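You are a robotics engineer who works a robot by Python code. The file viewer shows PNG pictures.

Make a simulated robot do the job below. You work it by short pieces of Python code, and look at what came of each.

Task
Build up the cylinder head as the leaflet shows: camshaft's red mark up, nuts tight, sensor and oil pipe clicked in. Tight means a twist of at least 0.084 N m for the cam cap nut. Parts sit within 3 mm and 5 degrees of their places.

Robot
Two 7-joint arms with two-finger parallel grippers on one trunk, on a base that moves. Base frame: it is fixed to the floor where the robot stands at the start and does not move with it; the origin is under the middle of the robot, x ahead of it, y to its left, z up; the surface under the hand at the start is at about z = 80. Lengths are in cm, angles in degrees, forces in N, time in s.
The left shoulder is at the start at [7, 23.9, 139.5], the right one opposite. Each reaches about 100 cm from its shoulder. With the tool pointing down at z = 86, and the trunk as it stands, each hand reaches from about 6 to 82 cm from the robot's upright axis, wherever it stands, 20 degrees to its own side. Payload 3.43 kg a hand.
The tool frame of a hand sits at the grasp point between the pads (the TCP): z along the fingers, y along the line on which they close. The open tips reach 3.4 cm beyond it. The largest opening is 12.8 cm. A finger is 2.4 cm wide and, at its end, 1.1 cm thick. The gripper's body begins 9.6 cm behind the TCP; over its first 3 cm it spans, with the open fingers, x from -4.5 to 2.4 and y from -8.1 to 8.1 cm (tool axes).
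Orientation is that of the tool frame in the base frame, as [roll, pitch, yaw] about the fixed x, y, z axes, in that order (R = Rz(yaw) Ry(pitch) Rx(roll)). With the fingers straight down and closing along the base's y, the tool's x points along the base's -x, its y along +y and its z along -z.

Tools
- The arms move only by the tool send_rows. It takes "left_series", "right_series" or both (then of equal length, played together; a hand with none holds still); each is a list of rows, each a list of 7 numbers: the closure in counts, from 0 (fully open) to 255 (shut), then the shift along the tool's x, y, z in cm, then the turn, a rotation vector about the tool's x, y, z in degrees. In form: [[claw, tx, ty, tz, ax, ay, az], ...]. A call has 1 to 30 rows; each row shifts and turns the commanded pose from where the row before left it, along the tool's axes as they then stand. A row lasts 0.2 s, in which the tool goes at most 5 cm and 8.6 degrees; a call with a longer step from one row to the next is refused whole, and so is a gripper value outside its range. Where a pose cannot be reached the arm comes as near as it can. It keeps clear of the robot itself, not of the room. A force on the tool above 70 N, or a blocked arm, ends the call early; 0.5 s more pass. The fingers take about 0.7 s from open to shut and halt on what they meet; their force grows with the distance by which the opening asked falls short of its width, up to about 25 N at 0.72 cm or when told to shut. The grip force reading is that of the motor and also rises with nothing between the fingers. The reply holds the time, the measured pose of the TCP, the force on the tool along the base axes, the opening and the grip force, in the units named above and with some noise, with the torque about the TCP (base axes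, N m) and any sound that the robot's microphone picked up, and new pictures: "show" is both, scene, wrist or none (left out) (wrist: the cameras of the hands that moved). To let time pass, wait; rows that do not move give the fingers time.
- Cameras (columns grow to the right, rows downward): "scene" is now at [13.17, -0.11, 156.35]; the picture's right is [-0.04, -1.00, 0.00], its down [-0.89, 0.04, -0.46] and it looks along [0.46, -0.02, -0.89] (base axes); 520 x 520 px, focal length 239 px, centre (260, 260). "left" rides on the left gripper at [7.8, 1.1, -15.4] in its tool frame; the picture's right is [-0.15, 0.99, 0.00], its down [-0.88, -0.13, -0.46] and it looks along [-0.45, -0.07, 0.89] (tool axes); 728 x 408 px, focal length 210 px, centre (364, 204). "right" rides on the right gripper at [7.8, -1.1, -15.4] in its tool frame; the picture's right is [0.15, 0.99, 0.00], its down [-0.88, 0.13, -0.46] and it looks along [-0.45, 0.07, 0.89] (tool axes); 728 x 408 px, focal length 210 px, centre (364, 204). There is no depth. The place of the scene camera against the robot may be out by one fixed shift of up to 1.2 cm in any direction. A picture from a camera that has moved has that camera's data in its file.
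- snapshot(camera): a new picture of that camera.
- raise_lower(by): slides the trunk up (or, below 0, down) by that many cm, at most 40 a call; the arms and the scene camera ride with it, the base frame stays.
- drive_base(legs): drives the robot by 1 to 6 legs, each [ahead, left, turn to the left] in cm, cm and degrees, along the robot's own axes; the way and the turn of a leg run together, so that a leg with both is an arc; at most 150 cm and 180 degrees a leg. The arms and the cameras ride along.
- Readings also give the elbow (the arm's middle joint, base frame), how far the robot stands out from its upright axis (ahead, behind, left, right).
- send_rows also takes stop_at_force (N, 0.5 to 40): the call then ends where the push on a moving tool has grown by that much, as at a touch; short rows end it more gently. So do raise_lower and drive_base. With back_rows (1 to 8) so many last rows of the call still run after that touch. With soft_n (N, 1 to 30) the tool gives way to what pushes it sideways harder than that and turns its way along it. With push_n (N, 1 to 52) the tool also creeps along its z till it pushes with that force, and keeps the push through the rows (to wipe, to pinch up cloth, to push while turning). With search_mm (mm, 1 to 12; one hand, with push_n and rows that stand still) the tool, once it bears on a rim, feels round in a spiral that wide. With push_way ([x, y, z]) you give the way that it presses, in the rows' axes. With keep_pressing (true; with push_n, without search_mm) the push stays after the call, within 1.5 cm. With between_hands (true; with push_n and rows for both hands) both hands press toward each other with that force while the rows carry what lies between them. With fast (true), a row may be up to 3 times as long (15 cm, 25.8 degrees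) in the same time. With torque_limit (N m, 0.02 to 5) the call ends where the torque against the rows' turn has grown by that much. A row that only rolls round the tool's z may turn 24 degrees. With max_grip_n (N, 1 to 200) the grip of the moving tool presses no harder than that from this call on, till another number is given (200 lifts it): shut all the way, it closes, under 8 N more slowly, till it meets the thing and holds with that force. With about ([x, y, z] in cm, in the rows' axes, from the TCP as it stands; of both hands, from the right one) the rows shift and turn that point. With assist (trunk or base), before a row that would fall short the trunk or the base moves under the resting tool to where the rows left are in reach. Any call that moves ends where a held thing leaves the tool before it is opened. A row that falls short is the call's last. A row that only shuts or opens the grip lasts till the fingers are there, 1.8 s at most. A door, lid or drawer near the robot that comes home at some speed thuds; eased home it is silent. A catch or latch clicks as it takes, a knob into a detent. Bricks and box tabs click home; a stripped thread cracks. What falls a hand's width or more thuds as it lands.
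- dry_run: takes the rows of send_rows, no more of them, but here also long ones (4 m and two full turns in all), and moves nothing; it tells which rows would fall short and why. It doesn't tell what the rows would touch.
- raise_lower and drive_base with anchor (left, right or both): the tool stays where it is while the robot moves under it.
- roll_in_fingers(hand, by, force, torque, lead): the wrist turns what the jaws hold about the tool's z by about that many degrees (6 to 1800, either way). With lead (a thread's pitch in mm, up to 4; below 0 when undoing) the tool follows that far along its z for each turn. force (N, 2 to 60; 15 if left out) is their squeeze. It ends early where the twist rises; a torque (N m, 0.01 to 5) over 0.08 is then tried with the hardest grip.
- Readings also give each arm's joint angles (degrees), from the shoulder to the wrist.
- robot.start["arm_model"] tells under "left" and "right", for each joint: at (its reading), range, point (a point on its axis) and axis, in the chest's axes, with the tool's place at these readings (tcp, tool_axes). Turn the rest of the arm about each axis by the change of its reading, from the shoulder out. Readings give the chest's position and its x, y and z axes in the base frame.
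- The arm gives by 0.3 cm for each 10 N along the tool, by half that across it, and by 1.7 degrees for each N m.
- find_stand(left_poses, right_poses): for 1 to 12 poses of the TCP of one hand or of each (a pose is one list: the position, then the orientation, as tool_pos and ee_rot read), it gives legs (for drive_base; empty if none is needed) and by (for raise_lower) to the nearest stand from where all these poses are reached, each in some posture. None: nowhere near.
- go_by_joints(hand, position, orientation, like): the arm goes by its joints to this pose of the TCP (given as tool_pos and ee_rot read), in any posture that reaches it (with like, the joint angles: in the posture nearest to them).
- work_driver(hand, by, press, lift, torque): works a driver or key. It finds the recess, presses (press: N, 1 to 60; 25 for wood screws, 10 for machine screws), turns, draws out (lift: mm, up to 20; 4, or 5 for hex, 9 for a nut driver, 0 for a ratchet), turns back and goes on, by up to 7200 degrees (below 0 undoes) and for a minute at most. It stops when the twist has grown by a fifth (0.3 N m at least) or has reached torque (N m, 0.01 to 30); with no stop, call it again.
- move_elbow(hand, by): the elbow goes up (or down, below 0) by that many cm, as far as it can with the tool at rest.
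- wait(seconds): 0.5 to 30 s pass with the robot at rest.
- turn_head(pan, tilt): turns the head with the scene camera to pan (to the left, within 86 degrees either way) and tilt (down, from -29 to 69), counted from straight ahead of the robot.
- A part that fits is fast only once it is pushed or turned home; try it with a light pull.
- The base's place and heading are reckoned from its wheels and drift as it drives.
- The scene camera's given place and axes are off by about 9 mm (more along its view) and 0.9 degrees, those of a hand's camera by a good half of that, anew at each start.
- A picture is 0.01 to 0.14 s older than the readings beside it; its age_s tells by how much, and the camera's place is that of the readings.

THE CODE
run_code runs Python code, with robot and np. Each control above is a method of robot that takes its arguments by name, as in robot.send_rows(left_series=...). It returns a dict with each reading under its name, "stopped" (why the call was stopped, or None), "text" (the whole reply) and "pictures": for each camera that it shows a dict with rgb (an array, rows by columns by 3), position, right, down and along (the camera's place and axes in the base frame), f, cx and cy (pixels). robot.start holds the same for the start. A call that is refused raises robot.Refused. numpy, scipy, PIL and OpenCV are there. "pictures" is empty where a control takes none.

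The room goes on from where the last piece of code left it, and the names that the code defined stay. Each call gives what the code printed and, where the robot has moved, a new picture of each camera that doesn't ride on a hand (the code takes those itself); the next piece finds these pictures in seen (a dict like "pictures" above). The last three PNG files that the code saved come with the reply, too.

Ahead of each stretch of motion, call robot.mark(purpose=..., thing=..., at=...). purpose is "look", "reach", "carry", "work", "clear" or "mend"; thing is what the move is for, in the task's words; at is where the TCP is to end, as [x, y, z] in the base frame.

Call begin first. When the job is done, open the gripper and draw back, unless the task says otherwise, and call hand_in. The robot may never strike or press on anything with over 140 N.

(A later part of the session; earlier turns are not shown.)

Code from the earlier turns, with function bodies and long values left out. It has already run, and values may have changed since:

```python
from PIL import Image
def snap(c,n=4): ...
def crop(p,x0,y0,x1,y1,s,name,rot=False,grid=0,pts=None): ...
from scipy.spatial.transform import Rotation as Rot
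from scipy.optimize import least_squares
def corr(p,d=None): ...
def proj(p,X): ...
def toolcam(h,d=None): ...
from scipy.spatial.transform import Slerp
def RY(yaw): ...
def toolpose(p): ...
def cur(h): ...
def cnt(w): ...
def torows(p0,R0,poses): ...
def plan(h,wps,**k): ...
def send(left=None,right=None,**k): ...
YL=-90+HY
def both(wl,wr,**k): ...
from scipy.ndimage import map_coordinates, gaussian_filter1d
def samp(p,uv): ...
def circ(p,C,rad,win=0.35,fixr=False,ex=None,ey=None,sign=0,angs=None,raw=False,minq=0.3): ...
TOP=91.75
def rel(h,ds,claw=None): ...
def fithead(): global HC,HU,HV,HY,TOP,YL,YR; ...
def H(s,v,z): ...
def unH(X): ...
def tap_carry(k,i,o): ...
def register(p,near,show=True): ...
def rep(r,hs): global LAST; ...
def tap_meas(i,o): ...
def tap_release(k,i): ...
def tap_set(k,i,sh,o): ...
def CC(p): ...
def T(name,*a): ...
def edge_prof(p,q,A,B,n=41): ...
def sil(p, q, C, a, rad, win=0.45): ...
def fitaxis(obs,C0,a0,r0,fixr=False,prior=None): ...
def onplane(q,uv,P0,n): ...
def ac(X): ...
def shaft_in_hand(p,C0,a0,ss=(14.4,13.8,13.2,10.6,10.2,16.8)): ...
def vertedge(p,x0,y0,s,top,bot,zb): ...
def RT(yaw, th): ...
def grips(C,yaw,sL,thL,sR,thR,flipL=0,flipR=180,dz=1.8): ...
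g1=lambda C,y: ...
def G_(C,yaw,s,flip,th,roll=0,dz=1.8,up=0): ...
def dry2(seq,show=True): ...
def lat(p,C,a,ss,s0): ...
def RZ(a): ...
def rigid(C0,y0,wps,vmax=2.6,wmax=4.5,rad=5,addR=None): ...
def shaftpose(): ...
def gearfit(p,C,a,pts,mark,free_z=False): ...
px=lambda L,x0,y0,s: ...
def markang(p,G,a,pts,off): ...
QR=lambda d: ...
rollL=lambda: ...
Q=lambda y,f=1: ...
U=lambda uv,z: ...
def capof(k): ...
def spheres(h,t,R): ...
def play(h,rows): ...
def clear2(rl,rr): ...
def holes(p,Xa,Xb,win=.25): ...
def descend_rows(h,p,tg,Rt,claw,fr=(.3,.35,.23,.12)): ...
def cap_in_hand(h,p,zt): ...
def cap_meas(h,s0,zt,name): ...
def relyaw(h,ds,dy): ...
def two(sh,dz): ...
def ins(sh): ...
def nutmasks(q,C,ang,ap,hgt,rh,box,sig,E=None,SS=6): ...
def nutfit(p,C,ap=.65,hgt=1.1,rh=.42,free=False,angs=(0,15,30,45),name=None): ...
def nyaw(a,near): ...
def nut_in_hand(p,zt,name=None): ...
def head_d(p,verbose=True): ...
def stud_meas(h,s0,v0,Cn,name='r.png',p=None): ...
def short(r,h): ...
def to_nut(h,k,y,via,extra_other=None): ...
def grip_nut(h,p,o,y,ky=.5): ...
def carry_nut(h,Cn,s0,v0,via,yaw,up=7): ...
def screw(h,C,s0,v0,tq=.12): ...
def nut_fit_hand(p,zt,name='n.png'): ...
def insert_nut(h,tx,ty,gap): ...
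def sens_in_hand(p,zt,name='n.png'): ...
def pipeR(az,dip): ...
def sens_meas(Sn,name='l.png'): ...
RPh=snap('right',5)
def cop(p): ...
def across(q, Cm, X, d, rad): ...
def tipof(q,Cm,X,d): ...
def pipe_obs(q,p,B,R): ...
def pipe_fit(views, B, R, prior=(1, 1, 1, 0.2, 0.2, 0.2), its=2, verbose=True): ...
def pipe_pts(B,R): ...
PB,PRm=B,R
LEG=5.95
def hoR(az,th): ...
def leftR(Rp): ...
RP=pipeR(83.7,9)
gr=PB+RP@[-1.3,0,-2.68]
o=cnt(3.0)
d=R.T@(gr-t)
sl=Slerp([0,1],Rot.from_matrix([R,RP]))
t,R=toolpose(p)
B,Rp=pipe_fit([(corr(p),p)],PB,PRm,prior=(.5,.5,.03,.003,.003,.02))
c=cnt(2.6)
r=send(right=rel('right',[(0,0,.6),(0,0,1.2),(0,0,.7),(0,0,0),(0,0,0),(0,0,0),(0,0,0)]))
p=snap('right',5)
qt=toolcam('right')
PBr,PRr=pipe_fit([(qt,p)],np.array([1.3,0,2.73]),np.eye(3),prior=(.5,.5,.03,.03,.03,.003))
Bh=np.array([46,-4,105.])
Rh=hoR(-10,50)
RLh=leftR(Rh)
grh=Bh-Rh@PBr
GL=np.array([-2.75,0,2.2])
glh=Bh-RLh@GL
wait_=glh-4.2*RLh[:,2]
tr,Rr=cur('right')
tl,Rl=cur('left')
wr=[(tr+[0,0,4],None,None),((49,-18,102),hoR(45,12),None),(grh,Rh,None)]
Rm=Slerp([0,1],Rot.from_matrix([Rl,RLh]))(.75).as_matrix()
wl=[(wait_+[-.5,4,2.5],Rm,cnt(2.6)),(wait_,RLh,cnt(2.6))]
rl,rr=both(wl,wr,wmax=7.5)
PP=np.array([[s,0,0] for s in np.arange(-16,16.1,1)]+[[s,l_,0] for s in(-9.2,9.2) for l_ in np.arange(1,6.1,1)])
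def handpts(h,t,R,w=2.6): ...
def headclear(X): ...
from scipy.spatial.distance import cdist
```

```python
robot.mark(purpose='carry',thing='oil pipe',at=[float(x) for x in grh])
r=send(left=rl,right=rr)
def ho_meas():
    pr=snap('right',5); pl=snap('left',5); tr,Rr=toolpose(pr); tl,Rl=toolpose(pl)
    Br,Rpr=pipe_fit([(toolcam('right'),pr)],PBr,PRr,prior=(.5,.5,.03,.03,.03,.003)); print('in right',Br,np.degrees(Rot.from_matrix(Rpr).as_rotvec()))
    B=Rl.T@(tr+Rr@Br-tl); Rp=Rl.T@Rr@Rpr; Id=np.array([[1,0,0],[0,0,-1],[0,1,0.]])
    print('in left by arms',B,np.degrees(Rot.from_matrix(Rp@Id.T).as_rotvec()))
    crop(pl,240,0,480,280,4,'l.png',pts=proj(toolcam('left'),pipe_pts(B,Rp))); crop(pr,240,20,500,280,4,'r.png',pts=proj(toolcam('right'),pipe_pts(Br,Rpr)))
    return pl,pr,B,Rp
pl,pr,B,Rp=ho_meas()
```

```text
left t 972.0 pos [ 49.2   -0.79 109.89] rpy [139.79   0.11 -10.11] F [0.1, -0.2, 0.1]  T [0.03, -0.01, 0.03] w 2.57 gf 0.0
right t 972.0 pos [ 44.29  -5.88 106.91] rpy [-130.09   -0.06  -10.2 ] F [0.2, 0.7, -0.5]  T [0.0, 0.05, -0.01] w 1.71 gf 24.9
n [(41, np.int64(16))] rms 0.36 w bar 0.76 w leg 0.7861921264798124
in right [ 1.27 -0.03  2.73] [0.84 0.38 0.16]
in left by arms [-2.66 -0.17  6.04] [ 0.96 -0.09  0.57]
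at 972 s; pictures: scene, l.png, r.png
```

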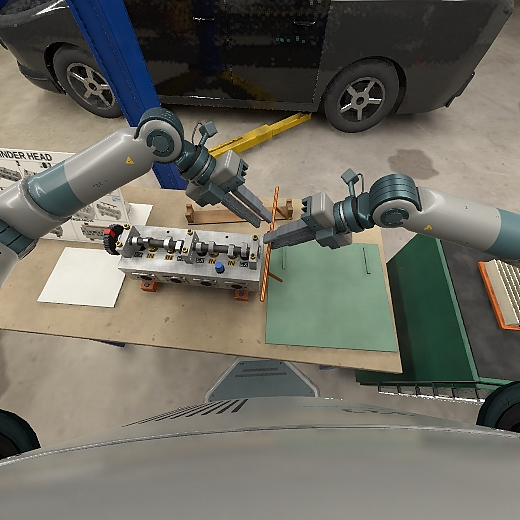

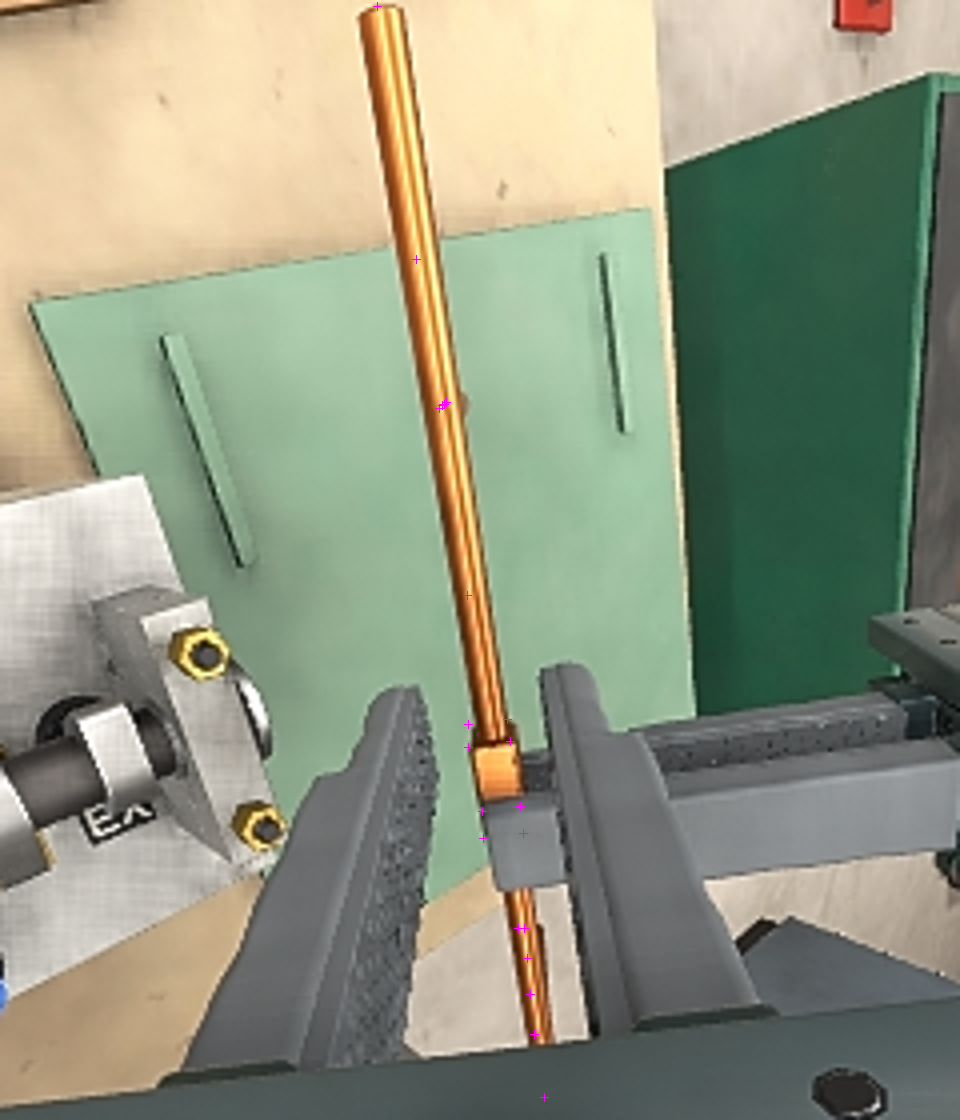

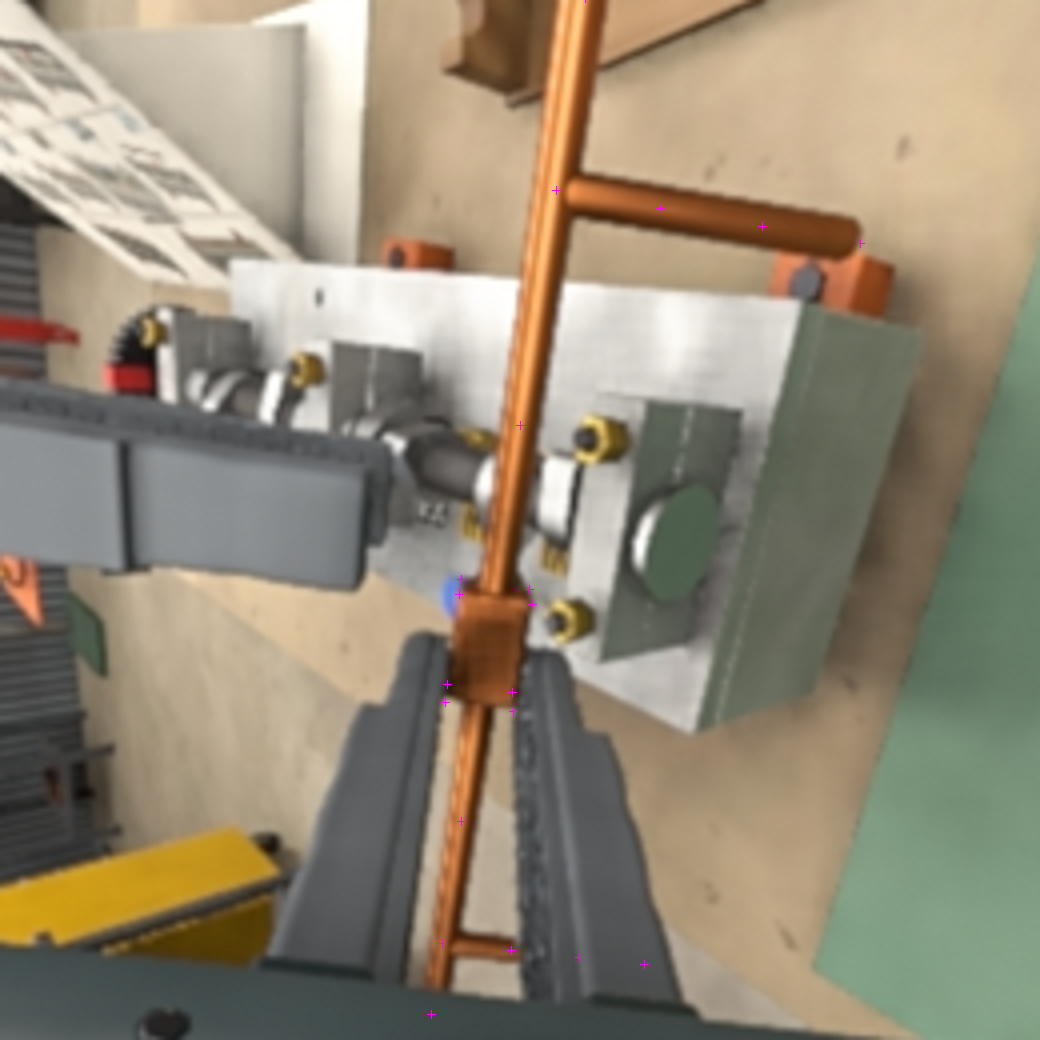

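```python
Id=np.array([[1,0,0],[0,0,-1],[0,1,0.]])
def lum_edges(q,p,X,d,rad,win=.25):
    # both outline edges of a rod, from the colour gradient; returns offsets (cm) along the picture normal
    uv=proj(q,X); t=proj(q,X+.1*d)-uv; t/=np.linalg.norm(t); n=np.array([-t[1],t[0]]); 
    e=np.cross(d,X-q['position']); e/=np.linalg.norm(e); 
    if (proj(q,X+.1*e)-uv)@n<0: e=-e
    out=[]
    for sg in(-1,1):
        s=rad+np.linspace(-win,win,41); I=np.mean([samp(p,proj(q,X+k*d+sg*s[:,None]*e)) for k in(-.1,0,.1)],0)
        v=I[:,2]+I[:,1]; g=gaussian_filter1d(v,2,order=1,mode='nearest'); j=g[2:-2].argmax()+2; w=np.clip(g[max(j-8,0):j+9]-.5*g[j],0,None)
        out.append((w*s[max(j-8,0):j+9]).sum()/max(w.sum(),1e-9))
    return e,out[0],out[1]
def bar_fit(q,p,B,Rp,ss):
    A=[];b=[];w=[]
    for s in ss:
        e,a,c=lum_edges(q,p,B+Rp@[s,0,0],Rp[:,0],.4,.3); A.append([1,s]); b.append((c-a)/2*np.sign(e@Rp[:,2])); w.append(a+c)
    A=np.array(A);b=np.array(b); x=least_squares(lambda x:A@x-b,[0,0],loss='cauchy',f_scale=.02).x
    print(' bar w %.2f'%np.median(w),'res',np.median(np.abs(A@x-b)).round(3))
    return B+Rp[:,2]*x[0],Rp@Rot.from_rotvec([0,-x[1],0]).as_matrix()
ql=toolcam('left'); B2,Rp2=B.copy(),Id.copy()
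for i in range(3): B2,Rp2=bar_fit(ql,pl,B2,Rp2,np.r_[2:8:.5,10.5:15.5:.5,-7.5:-4.5:.5])
print(B2,np.degrees(Rot.from_matrix(Rp2@Id.T).as_rotvec()))
def legview(q,p,B,Rp,name,sides=(9.2,-9.2),half=16,S=24):
    ims=[]
    for s in sides:
        c=B+Rp@[s,LEG-.37,0]; u,v=np.round(proj(q,c)).astype(int); w=c-q['position']; w/=np.linalg.norm(w); e1=np.cross(w,Rp[:,0]); e1/=np.linalg.norm(e1); e2=np.cross(w,e1)
        pts=[proj(q,c+.37*(np.cos(a)*e1+np.sin(a)*e2)) for a in np.arange(0,6.28,.524)]+[proj(q,B+Rp@[s+k,0,0]+sg*.4*e1) for k in np.arange(-6,2.1,.5) for sg in(-1,1)]
        crop(p,u-half,v-half,u+half,v+half,S,'tmp.png',pts=pts); ims.append(Image.open('tmp.png').copy())
    o=Image.new('RGB',(sum(i.width for i in ims),ims[0].height)); x=0
    for i in ims: o.paste(i,(x,0)); x+=i.width
    o.save(name); import os; os.remove('tmp.png')
legview(ql,pl,B2,Rp2,'l.png',S=20)
```

```text
bar w 0.88 res 0.119
 bar w 0.87 res 0.12
 bar w 0.88 res 0.12
[-2.66 -0.15  6.04] [0.   0.   0.13]
at 972 s; pictures: l.png
```

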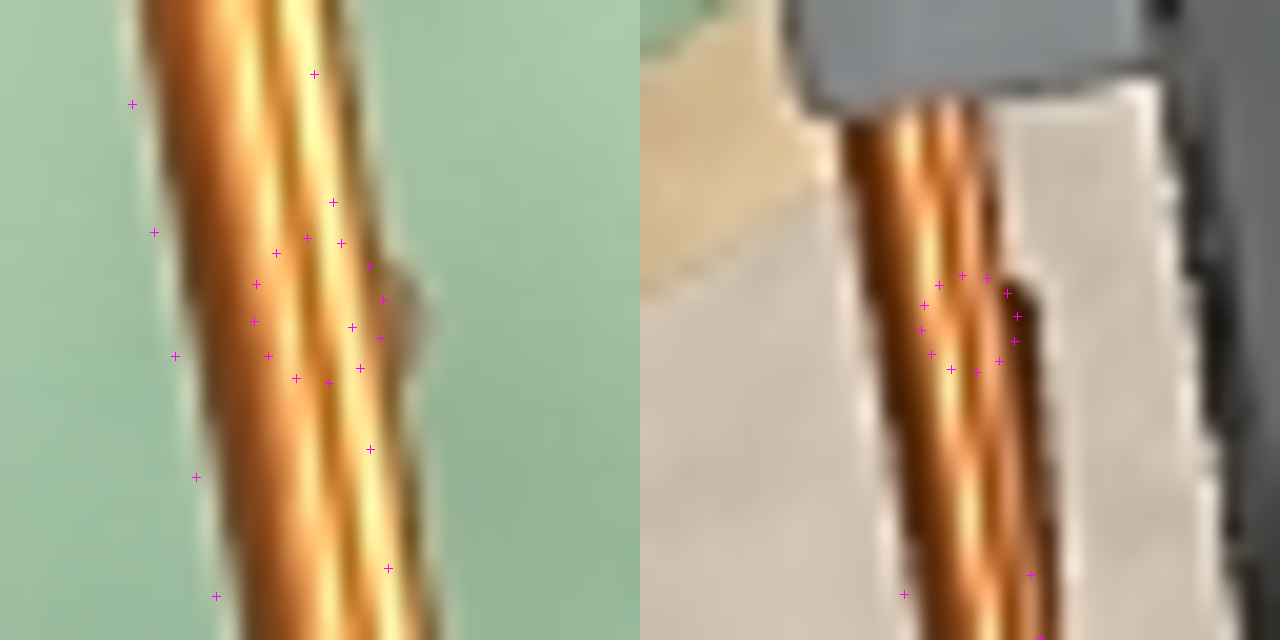

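```python
def bar_fit(q,p,B,Rp,ss,its=3):
    for it in range(its):
        A=[];b=[];w=[]
        for s in ss:
            e,a,c=lum_edges(q,p,B+Rp@[s,0,0],Rp[:,0],.4,.3 if it==0 else .2); A.append([1,s]); b.append((c-a)/2*np.sign(e@Rp[:,2])); w.append(a+c)
        A=np.array(A);b=np.array(b); x=least_squares(lambda x:A@x-b,[np.median(b),0],loss='soft_l1',f_scale=.02).x
        B,Rp=B+Rp[:,2]*x[0],Rp@Rot.from_rotvec([0,-x[1],0]).as_matrix()
    print(' bar w %.2f'%np.median(w),'res',np.median(np.abs(A@x-b)).round(3)); return B,Rp
B2,Rp2=bar_fit(ql,pl,B+[0,.15,0],Id,np.r_[2:8:.5,10.5:15.5:.5,-7.5:-4.5:.5]); print(B2,np.degrees(Rot.from_matrix(Rp2@Id.T).as_rotvec()))
robot.mark(purpose='reach',thing='oil pipe',at=[float(x) for x in glh])
d=B2-GL; print(d)
rows=[[cnt(w),d[0]*a,d[1]*a,d[2]*b,-.5*a,0,0] for w,a,b in[(2.5,.5,.2),(2.3,.5,.3),(2.1,0,.28),(1.9,0,.15),(1.9,0,.07)]]
r=send(left=[[float(x) for x in q_] for q_ in rows],stop_at_force=5)
pl,pr,B,Rp=ho_meas()
B2,Rp2=bar_fit(ql,pl,B+[0,.15,0],Id,np.r_[2:8:.5,10.5:14:.5,-7.5:-4.5:.5]); print(B2,np.degrees(Rot.from_matrix(Rp2@Id.T).as_rotvec()))
legview(ql,pl,B2,Rp2,'n.png',S=20)
```

```text
bar w 0.88 res 0.006
[-2.66 -0.02  6.04] [0.   0.   0.15]
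[ 0.09 -0.02  3.84]
left t 974.2 pos [ 48.88  -2.95 107.11] rpy [139.27   0.29 -10.32] F [0.2, -0.1, -0.1]  T [0.01, 0.0, -0.02] w 1.93 gf 0.0
n [(37, np.int64(16))] rms 0.25 w bar 0.76 w leg 0.786594914679084
in right [ 1.27 -0.03  2.73] [0.25 0.51 0.13]
in left by arms [-2.77 -0.06  2.52] [0.87 0.22 0.58]
 bar w 0.89 res 0.016
[-2.77 -0.11  2.52] [ 0.    0.   -0.13]
at 974 s; pictures: scene, l.png, r.png, n.png
```

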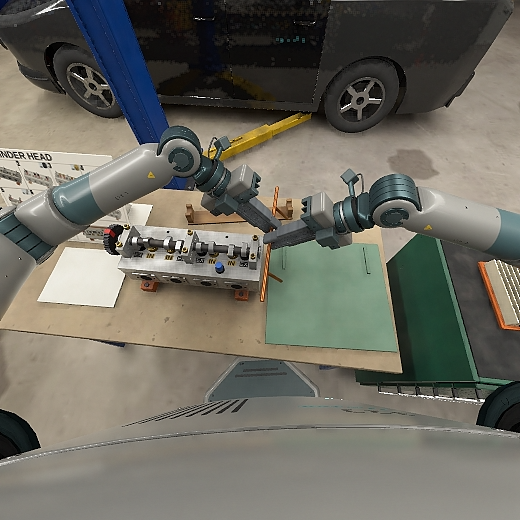

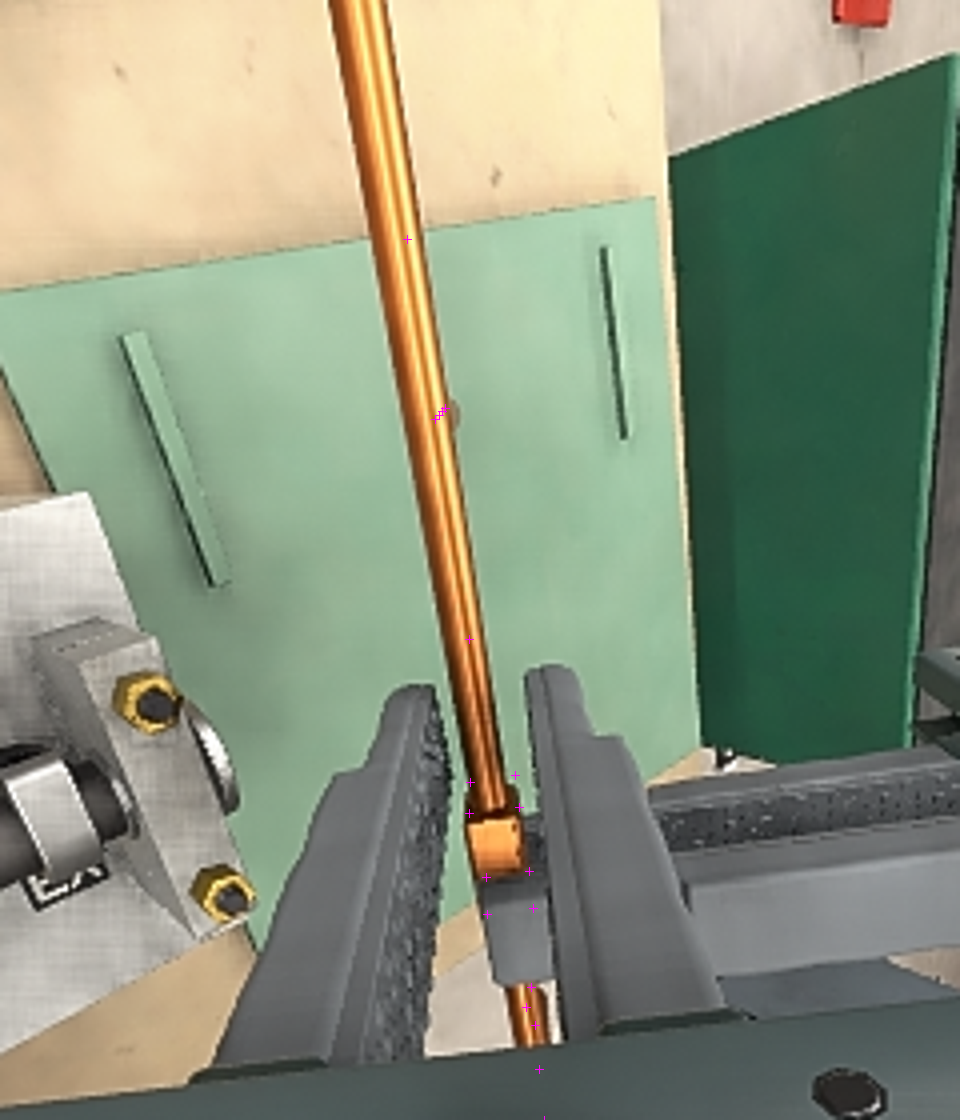

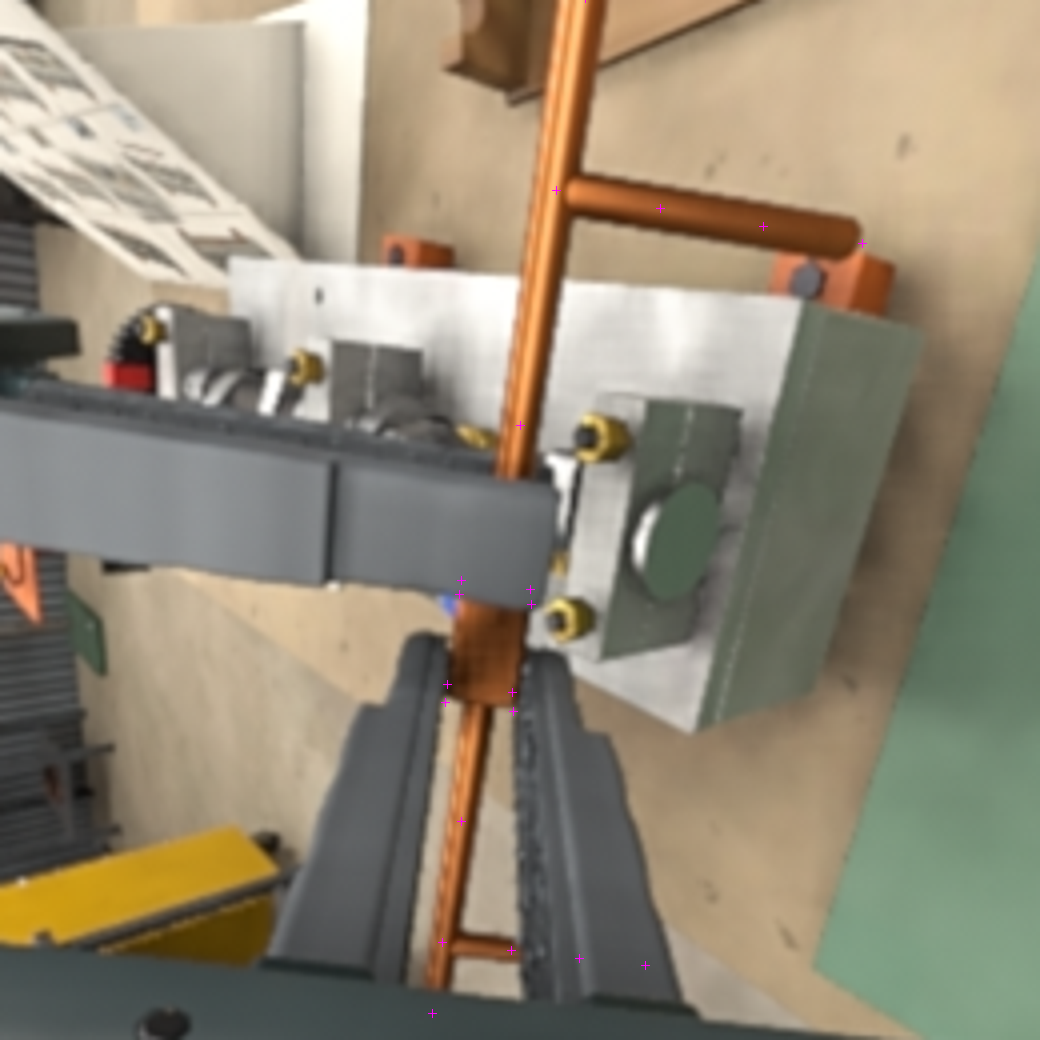

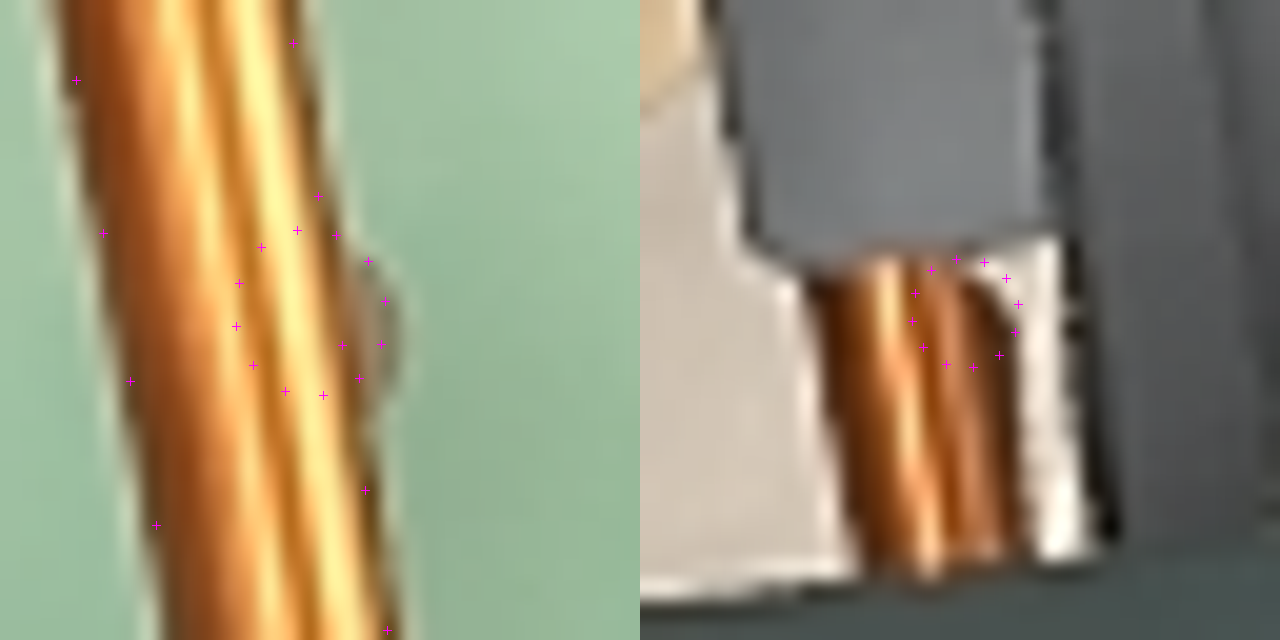

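```python
c=cnt(1.9)
r=send(left=[[c,0.02,-.1,.22,0,0,0],[255,0,0,0,0,0,0],[255,0,0,0,0,0,0],[255,0,0,0,0,0,0]],max_grip_n=200)
print(r['right_ft_force'],r['right_grip_width'])
assert .55<r['left_grip_width']<.95
robot.mark(purpose='clear',thing='oil pipe',at=[float(x) for x in grh-5*Rh[:,2]])
o=cnt(3.0)
r=send(right=[[o,0,0,0,0,0,0],[o,0,0,0,0,0,0],[o,0,0,-1,0,0,0],[o,0,0,-2,0,0,0],[o,0,0,-1.5,0,0,0]])
pl=snap('left',5); pr=snap('right',5); tr,Rr=toolpose(pr); tl,Rl=toolpose(pl)
crop(pl,240,0,480,280,4,'l.png',pts=proj(ql,pipe_pts(np.array([-2.78,0,2.2]),Id))); crop(pr,240,20,500,280,4,'r.png',pts=proj(corr(pr),pipe_pts(tl+Rl@[-2.78,0,2.2],Rl@Id)))
```

```text
left t 975.3 pos [ 48.95  -3.14 106.87] rpy [139.28  -0.19 -10.45] F [-0.3, 1.4, 1.3] [-0.21, 1.57, 2.22] T [-0.02, 0.03, 0.0] w 0.79 gf 25.4
[0.5, -0.7, -2.7] 1.71
right t 977.1 pos [ 43.57  -9.28 109.67] rpy [-130.25    0.01  -10.12] F [-0.1, 0.2, -0.8]  T [0.03, -0.02, -0.02] w 3.01 gf 0.1
at 977 s; pictures: scene, l.png, r.png
```

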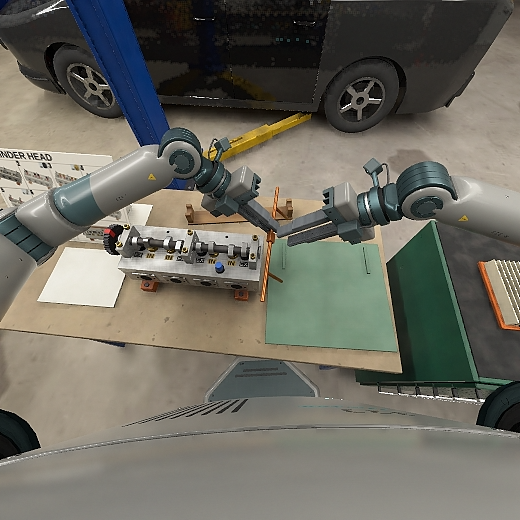

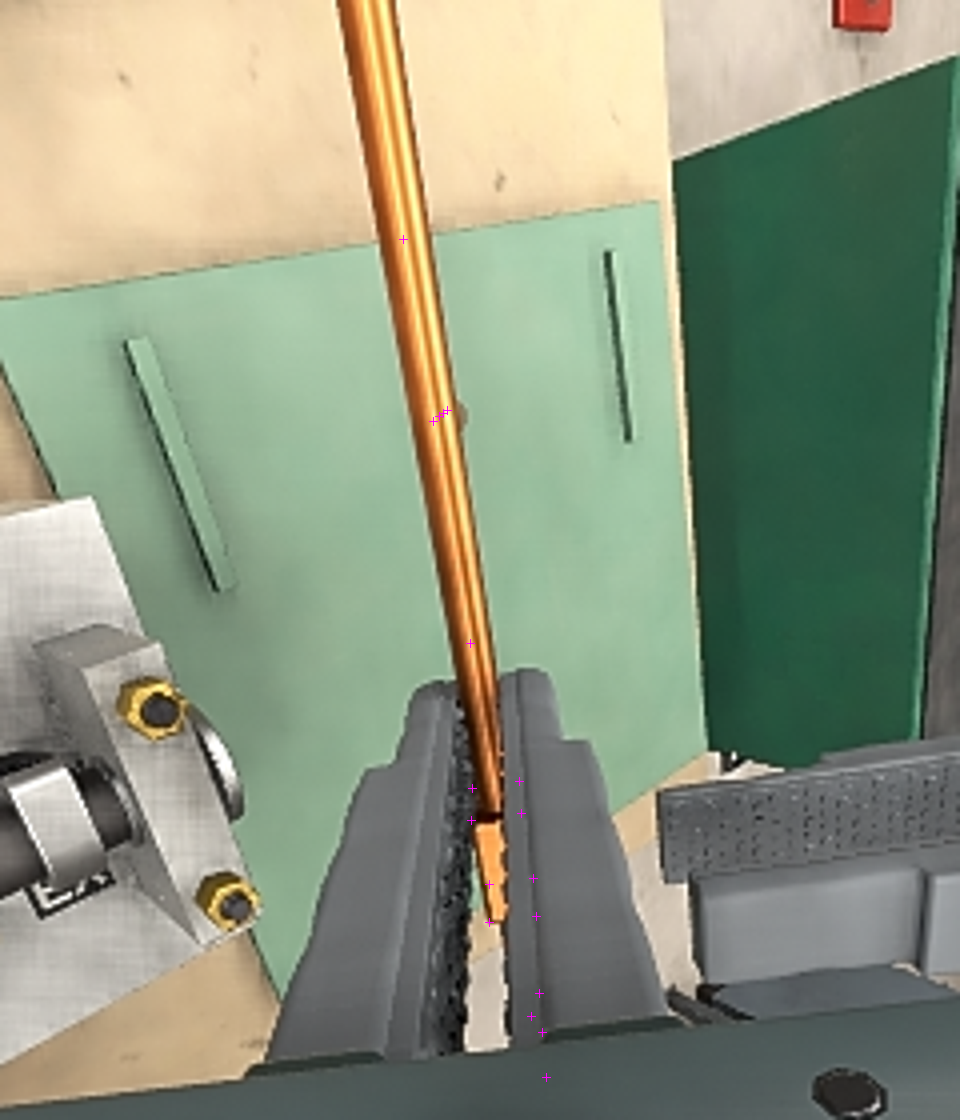

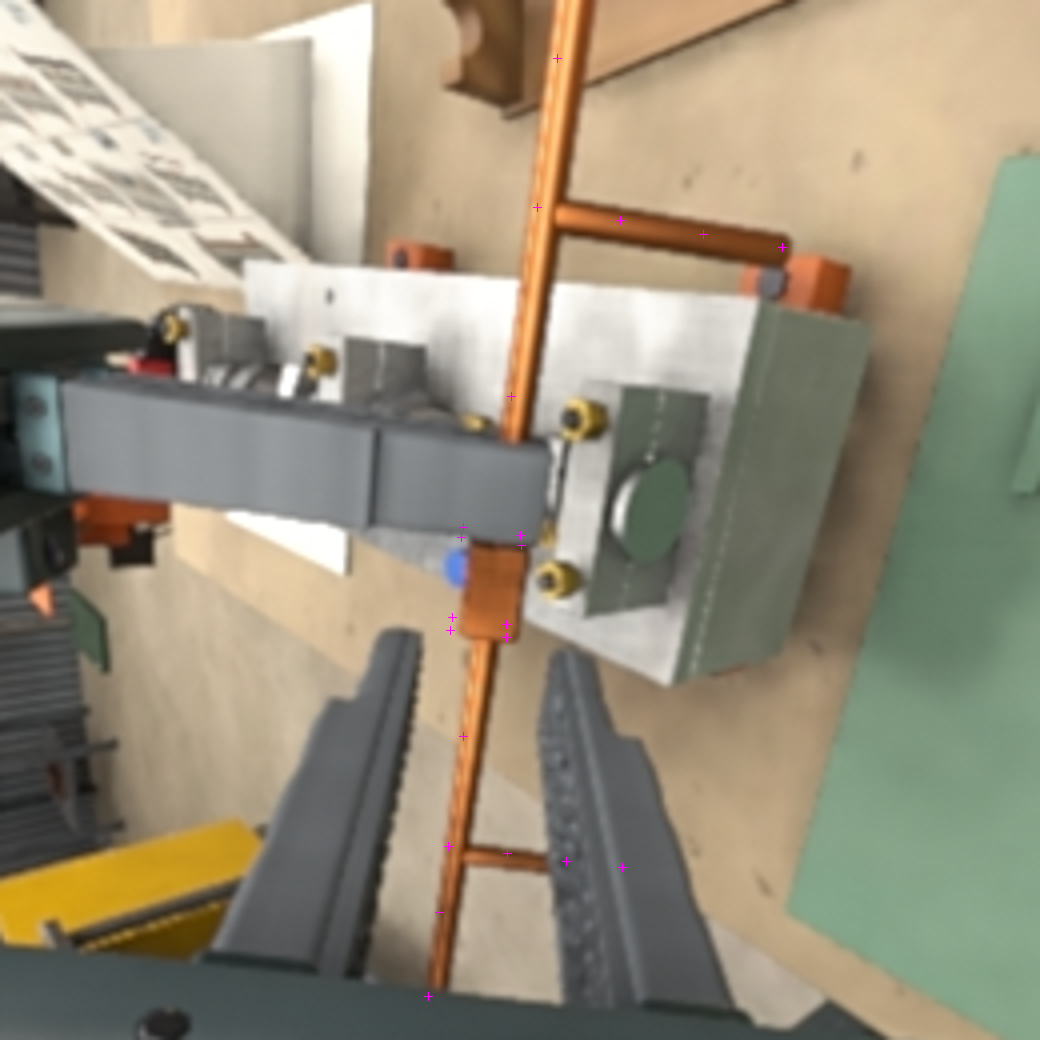

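```python
Bw,Rw=pipe_fit([(corr(pr),pr)],tl+Rl@[-2.78,0,2.4],Rl@Id,prior=(.5,.5,.03,.003,.003,.03)); print(Rl.T@(Bw-tl),np.degrees(Rot.from_matrix(Rl.T@Rw@Id.T).as_rotvec()))
SS_=np.r_[4.6:8:.4,10.5:14:.4]
BL,RpL=bar_fit(ql,pl,np.array([-2.8,0.05,2.42]),Id,SS_); print(BL,np.degrees(Rot.from_matrix(RpL@Id.T).as_rotvec()))
legview(ql,pl,BL,RpL,'n.png',sides=(9.2,),S=24)
Rf=RY(YL); hov=H(0,5.9,TOP+LEG+1.0)-Rf@BL
Rm=Slerp([0,1],Rot.from_matrix([Rl,Rf]))
wl=[(np.array([52,4,109.3]),Rm(.35).as_matrix(),None),(hov+[0,-.5,8],Rf,None),(hov,Rf,None)]
rl=plan('left',wl,wmax=7,rad=3); print(len(rl),robot.dry_run(left_series=rl)['text'])
R_=handpts('right',tr,Rr,3)
for a,A in play('left',rl):
    P=a+(BL+PP@RpL.T)@A.T; L_=handpts('left',a,A,.8); Y=np.array([unH(x) for x in P]); over_=(np.abs(Y[:,1])<5)&(np.abs(Y[:,0])<23)
    print('%.1f %.1f low over caps %.1f'%(cdist(P,R_).min(),cdist(R_,L_).min(),Y[over_,2].min() if over_.any() else 0),np.round(Y[[0,32]],1).ravel())
```

```text
n [(44, np.int64(18))] rms 0.1 w bar 0.74 w leg 0.7498172642618437
[-2.89  0.08  2.45] [-0.08  0.15 -0.26]
 bar w 0.90 res 0.003
[-2.8   0.02  2.42] [0.   0.   0.01]
17 every row is in reach
4.6 3.5 low over caps 105.0 [-20.7 -16.9 104.7 -23.3  15.  105.5]
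5.8 4.5 low over caps 105.2 [-17.2 -16.3 104.5 -23.1  15.1 106.4]
7.0 5.6 low over caps 105.4 [-13.6 -15.5 104.4 -22.9  15.  107.2]
8.4 6.8 low over caps 105.6 [-10.1 -14.4 104.4 -22.6  14.9 107.9]
9.8 8.2 low over caps 105.7 [ -6.7 -13.1 104.4 -22.3  14.5 108.5]
11.0 9.4 low over caps 105.6 [ -3.5 -11.7 104.4 -22.1  14.  108.9]
11.7 10.5 low over caps 105.3 [ -0.7 -10.1 104.3 -21.9  13.4 109. ]
12.0 11.7 low over caps 99.7 [  2.1  -8.4 104.3 -21.7  12.6 109. ]
12.4 12.9 low over caps 99.6 [  4.7  -6.5 104.4 -21.3  11.7 108.9]
12.3 14.3 low over caps 99.7 [  7.1  -4.5 104.6 -20.8  10.8 108.7]
11.9 15.6 low over caps 99.8 [  9.3  -2.3 104.9 -20.1   9.8 108.5]
11.3 16.6 low over caps 100.0 [ 11.3  -0.1 105.4 -19.3   8.7 108.1]
10.9 16.5 low over caps 100.2 [ 13.    2.2 105.8 -18.5   7.7 107.7]
10.6 16.4 low over caps 100.3 [ 14.3   4.4 106.1 -17.7   6.6 106.9]
11.3 16.6 low over caps 0.0 [ 15.4   5.9 105.3 -16.6   5.9 105.3]
13.6 14.2 low over caps 0.0 [ 15.9   5.9 101.2 -16.1   5.9 101.2]
15.0 13.2 low over caps 0.0 [ 16.    5.9  99.  -16.    5.9  99. ]
at 977 s; pictures: scene, n.png
```

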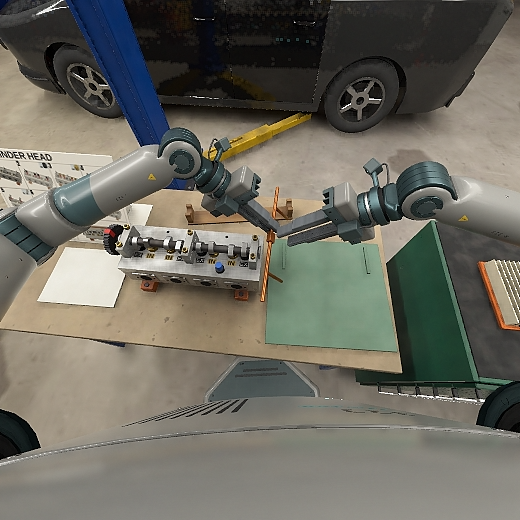

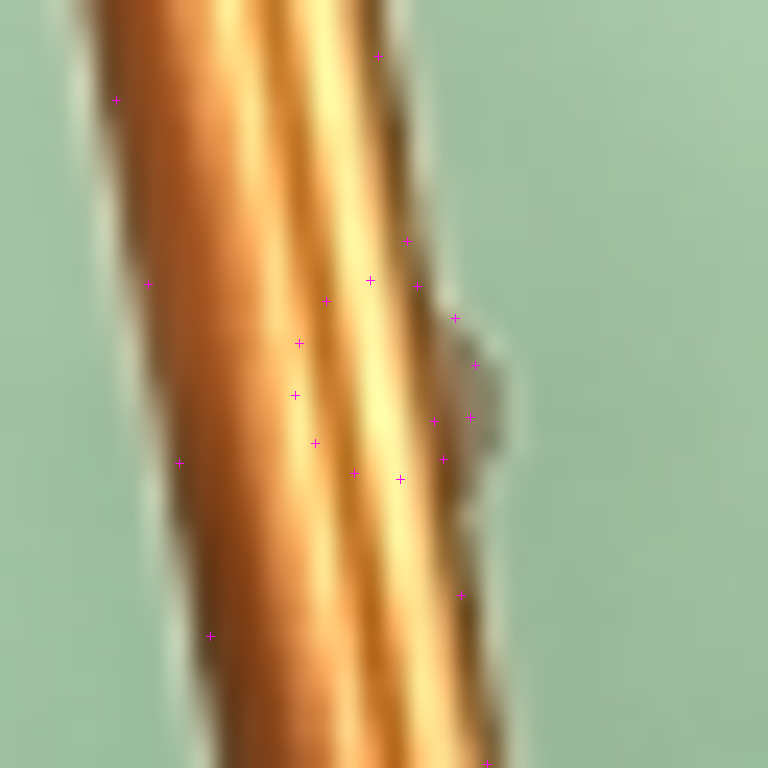

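```python
BL=np.array([-2.89,.02,2.44]); RpL=Rot.from_rotvec(np.radians([-.5,0,0])).as_matrix()@Id
Rf=RY(YL)@Id@RpL.T; hov=H(0,5.9,TOP+LEG+1.0)-Rf@BL
wl=[(np.array([52,4,110.6]),Rm(.35).as_matrix(),None),(hov+[0,-.3,8.8],Rf,None),(hov,Rf,None)]
robot.mark(purpose='carry',thing='oil pipe',at=[float(x) for x in hov-[0,0,2.4]])
r=send(left=plan('left',wl,wmax=7,rad=3,vmax=3.5))
pl=snap('left',5); pr=snap('right',5); ps=snap('scene',6); tl,Rl=toolpose(pl)
Bw=tl+Rl@BL; Rw=Rl@RpL
print([np.round(unH(Bw+Rw@[s,LEG,0]),2) for s in(-9.2,9.2)])
hp=[H(s+.45*np.cos(a),5.9+.45*np.sin(a),TOP) for s in(-9.2,9.2) for a in np.arange(0,6.28,1.05)]
crop(pl,240,0,520,280,4,'l.png',pts=proj(corr(pl),np.r_[pipe_pts(Bw,Rw),hp])); crop(pr,260,40,420,160,7,'r.png',pts=proj(corr(pr),np.r_[pipe_pts(Bw,Rw),hp]))
crop(ps,130,190,280,280,7,'s.png',pts=proj(corr(ps),np.r_[pipe_pts(Bw,Rw),hp[::6]]))
```

```text
left t 981.4 pos [ 55.71  14.63 101.55] rpy [-179.9     0.03  -98.53] F [-0.2, 0.3, -0.9]  T [-0.02, 0.0, -0.01] w 0.79 gf 24.7
[array([ 9.1 ,  5.67, 93.16]), array([-9.3 ,  5.7 , 93.15])]
at 981 s; pictures: scene, l.png, r.png, s.png
```

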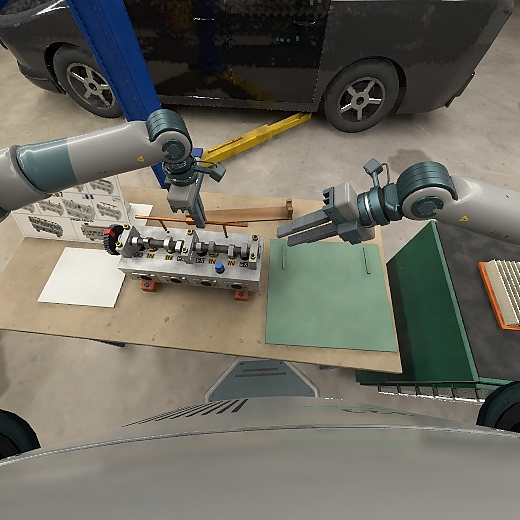

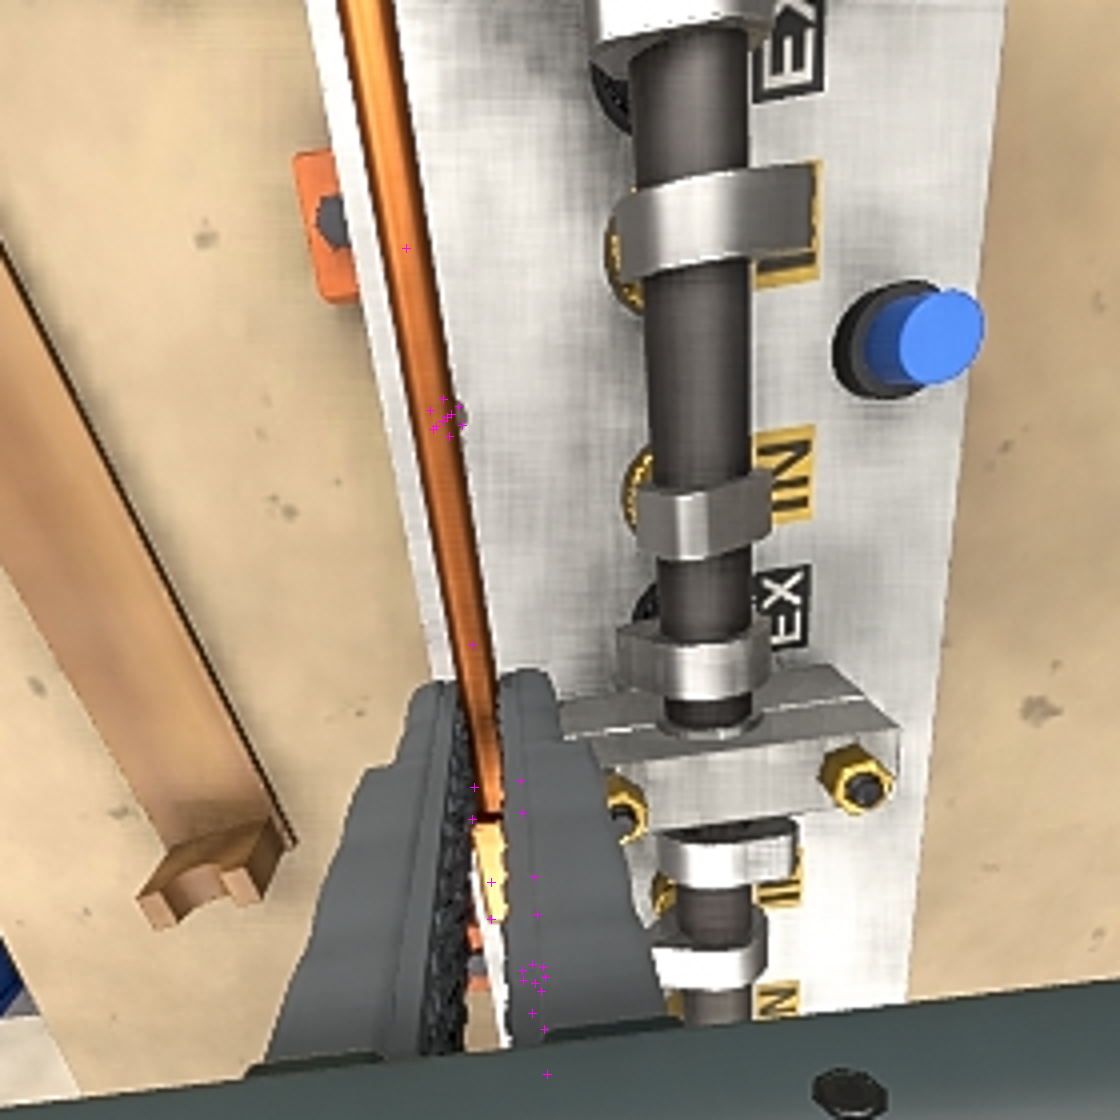

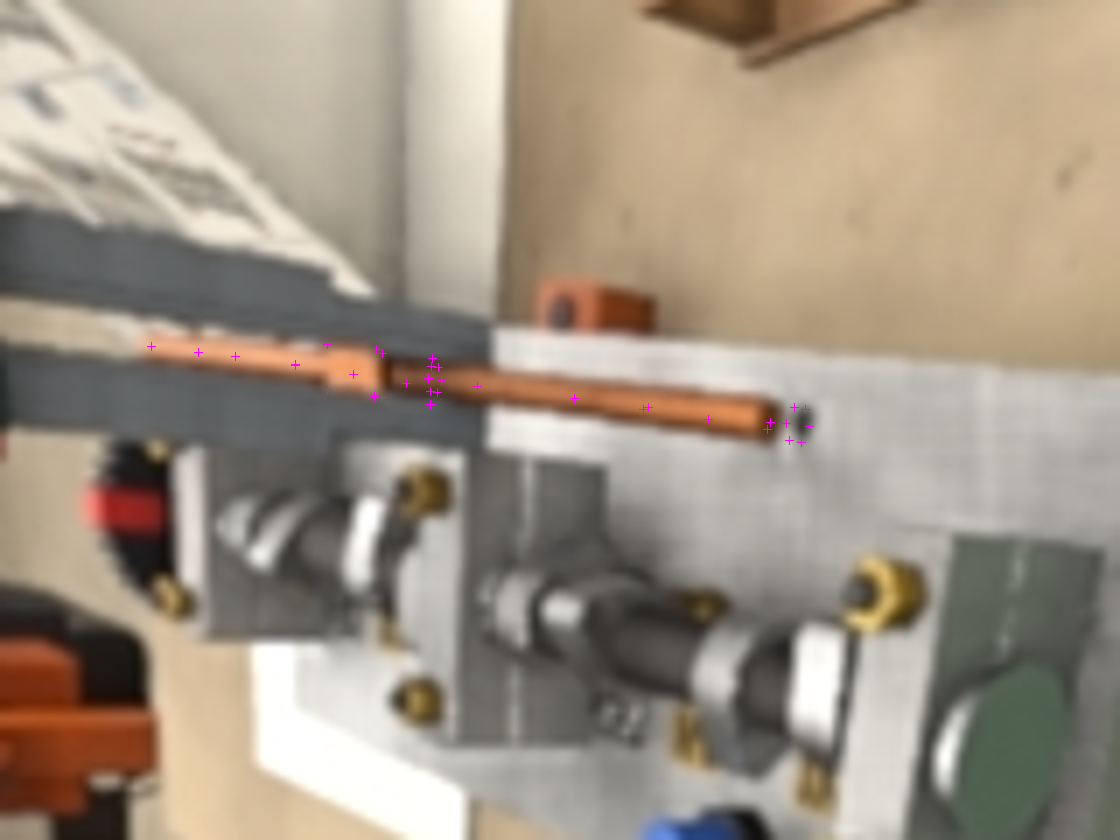

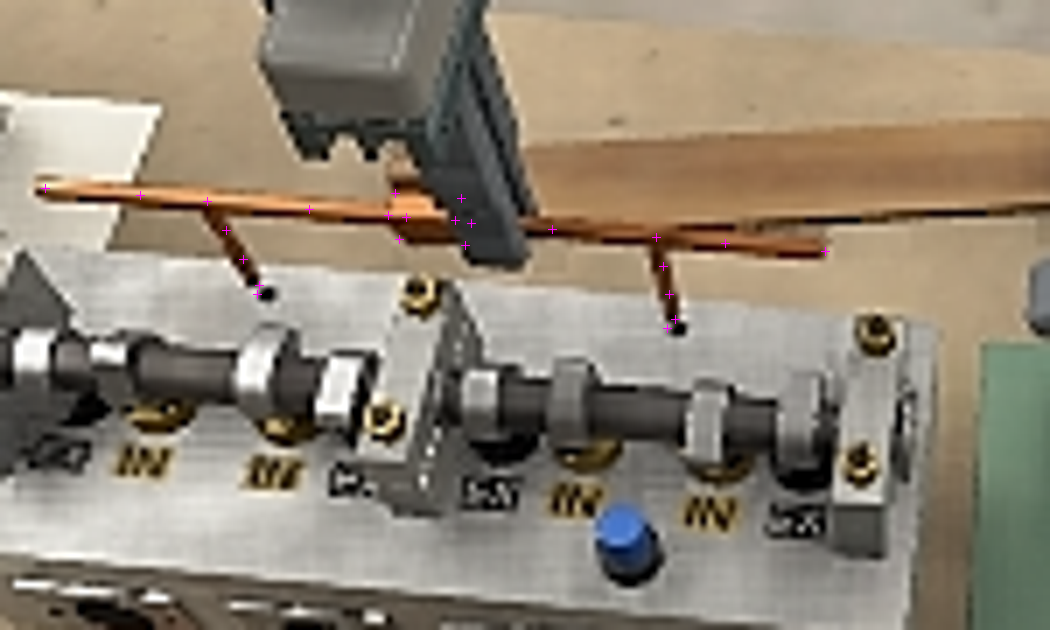

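```python
sh=.1*np.array(HU)+.22*np.array(HV); print(sh)
r=send(left=rel('left',two(sh*1.15,-.85)))
def pipe_look():
    pl=snap('left',5); pr=snap('right',5); ps=snap('scene',8); tl,Rl=toolpose(pl); Bw=tl+Rl@BL; Rw=Rl@RpL
    X=H(-9.2,-5.2,95.25); C=circ(pl,X,.85,win=.25); print('sensor ref',unH(C[0]),C[1:])
    print([np.round(unH(Bw+Rw@[s,LEG,0]),2) for s in(-9.2,9.2)])
    crop(pl,325,80,375,130,16,'l.png',pts=proj(corr(pl),np.r_[[Bw+Rw@[9.2,LEG-.4,0]+.4*np.array([np.cos(a),np.sin(a),0]) for a in np.arange(0,6.28,.52)]]))
    crop(pr,340,75,400,125,14,'r.png',pts=proj(corr(pr),np.r_[pipe_pts(Bw,Rw),hp])); crop(ps,140,205,255,255,10,'s.png')
    return pl,pr,ps
pl,pr,ps=pipe_look()
```

```text
[0.23 0.07 0.  ]
left t 982.1 pos [ 56.12  14.78 100.63] rpy [-179.91   -0.07  -98.44] F [-0.4, 0.5, 0.2]  T [-0.01, 0.01, -0.02] w 0.79 gf 24.9
sensor ref [-9.18 -5.19 95.25] (np.float64(0.8987135084739836), 0.010037980201678565, 68)
[array([ 9.3 ,  6.03, 92.23]), array([-9.1 ,  6.09, 92.25])]
at 982 s; pictures: scene, l.png, r.png, s.png
```

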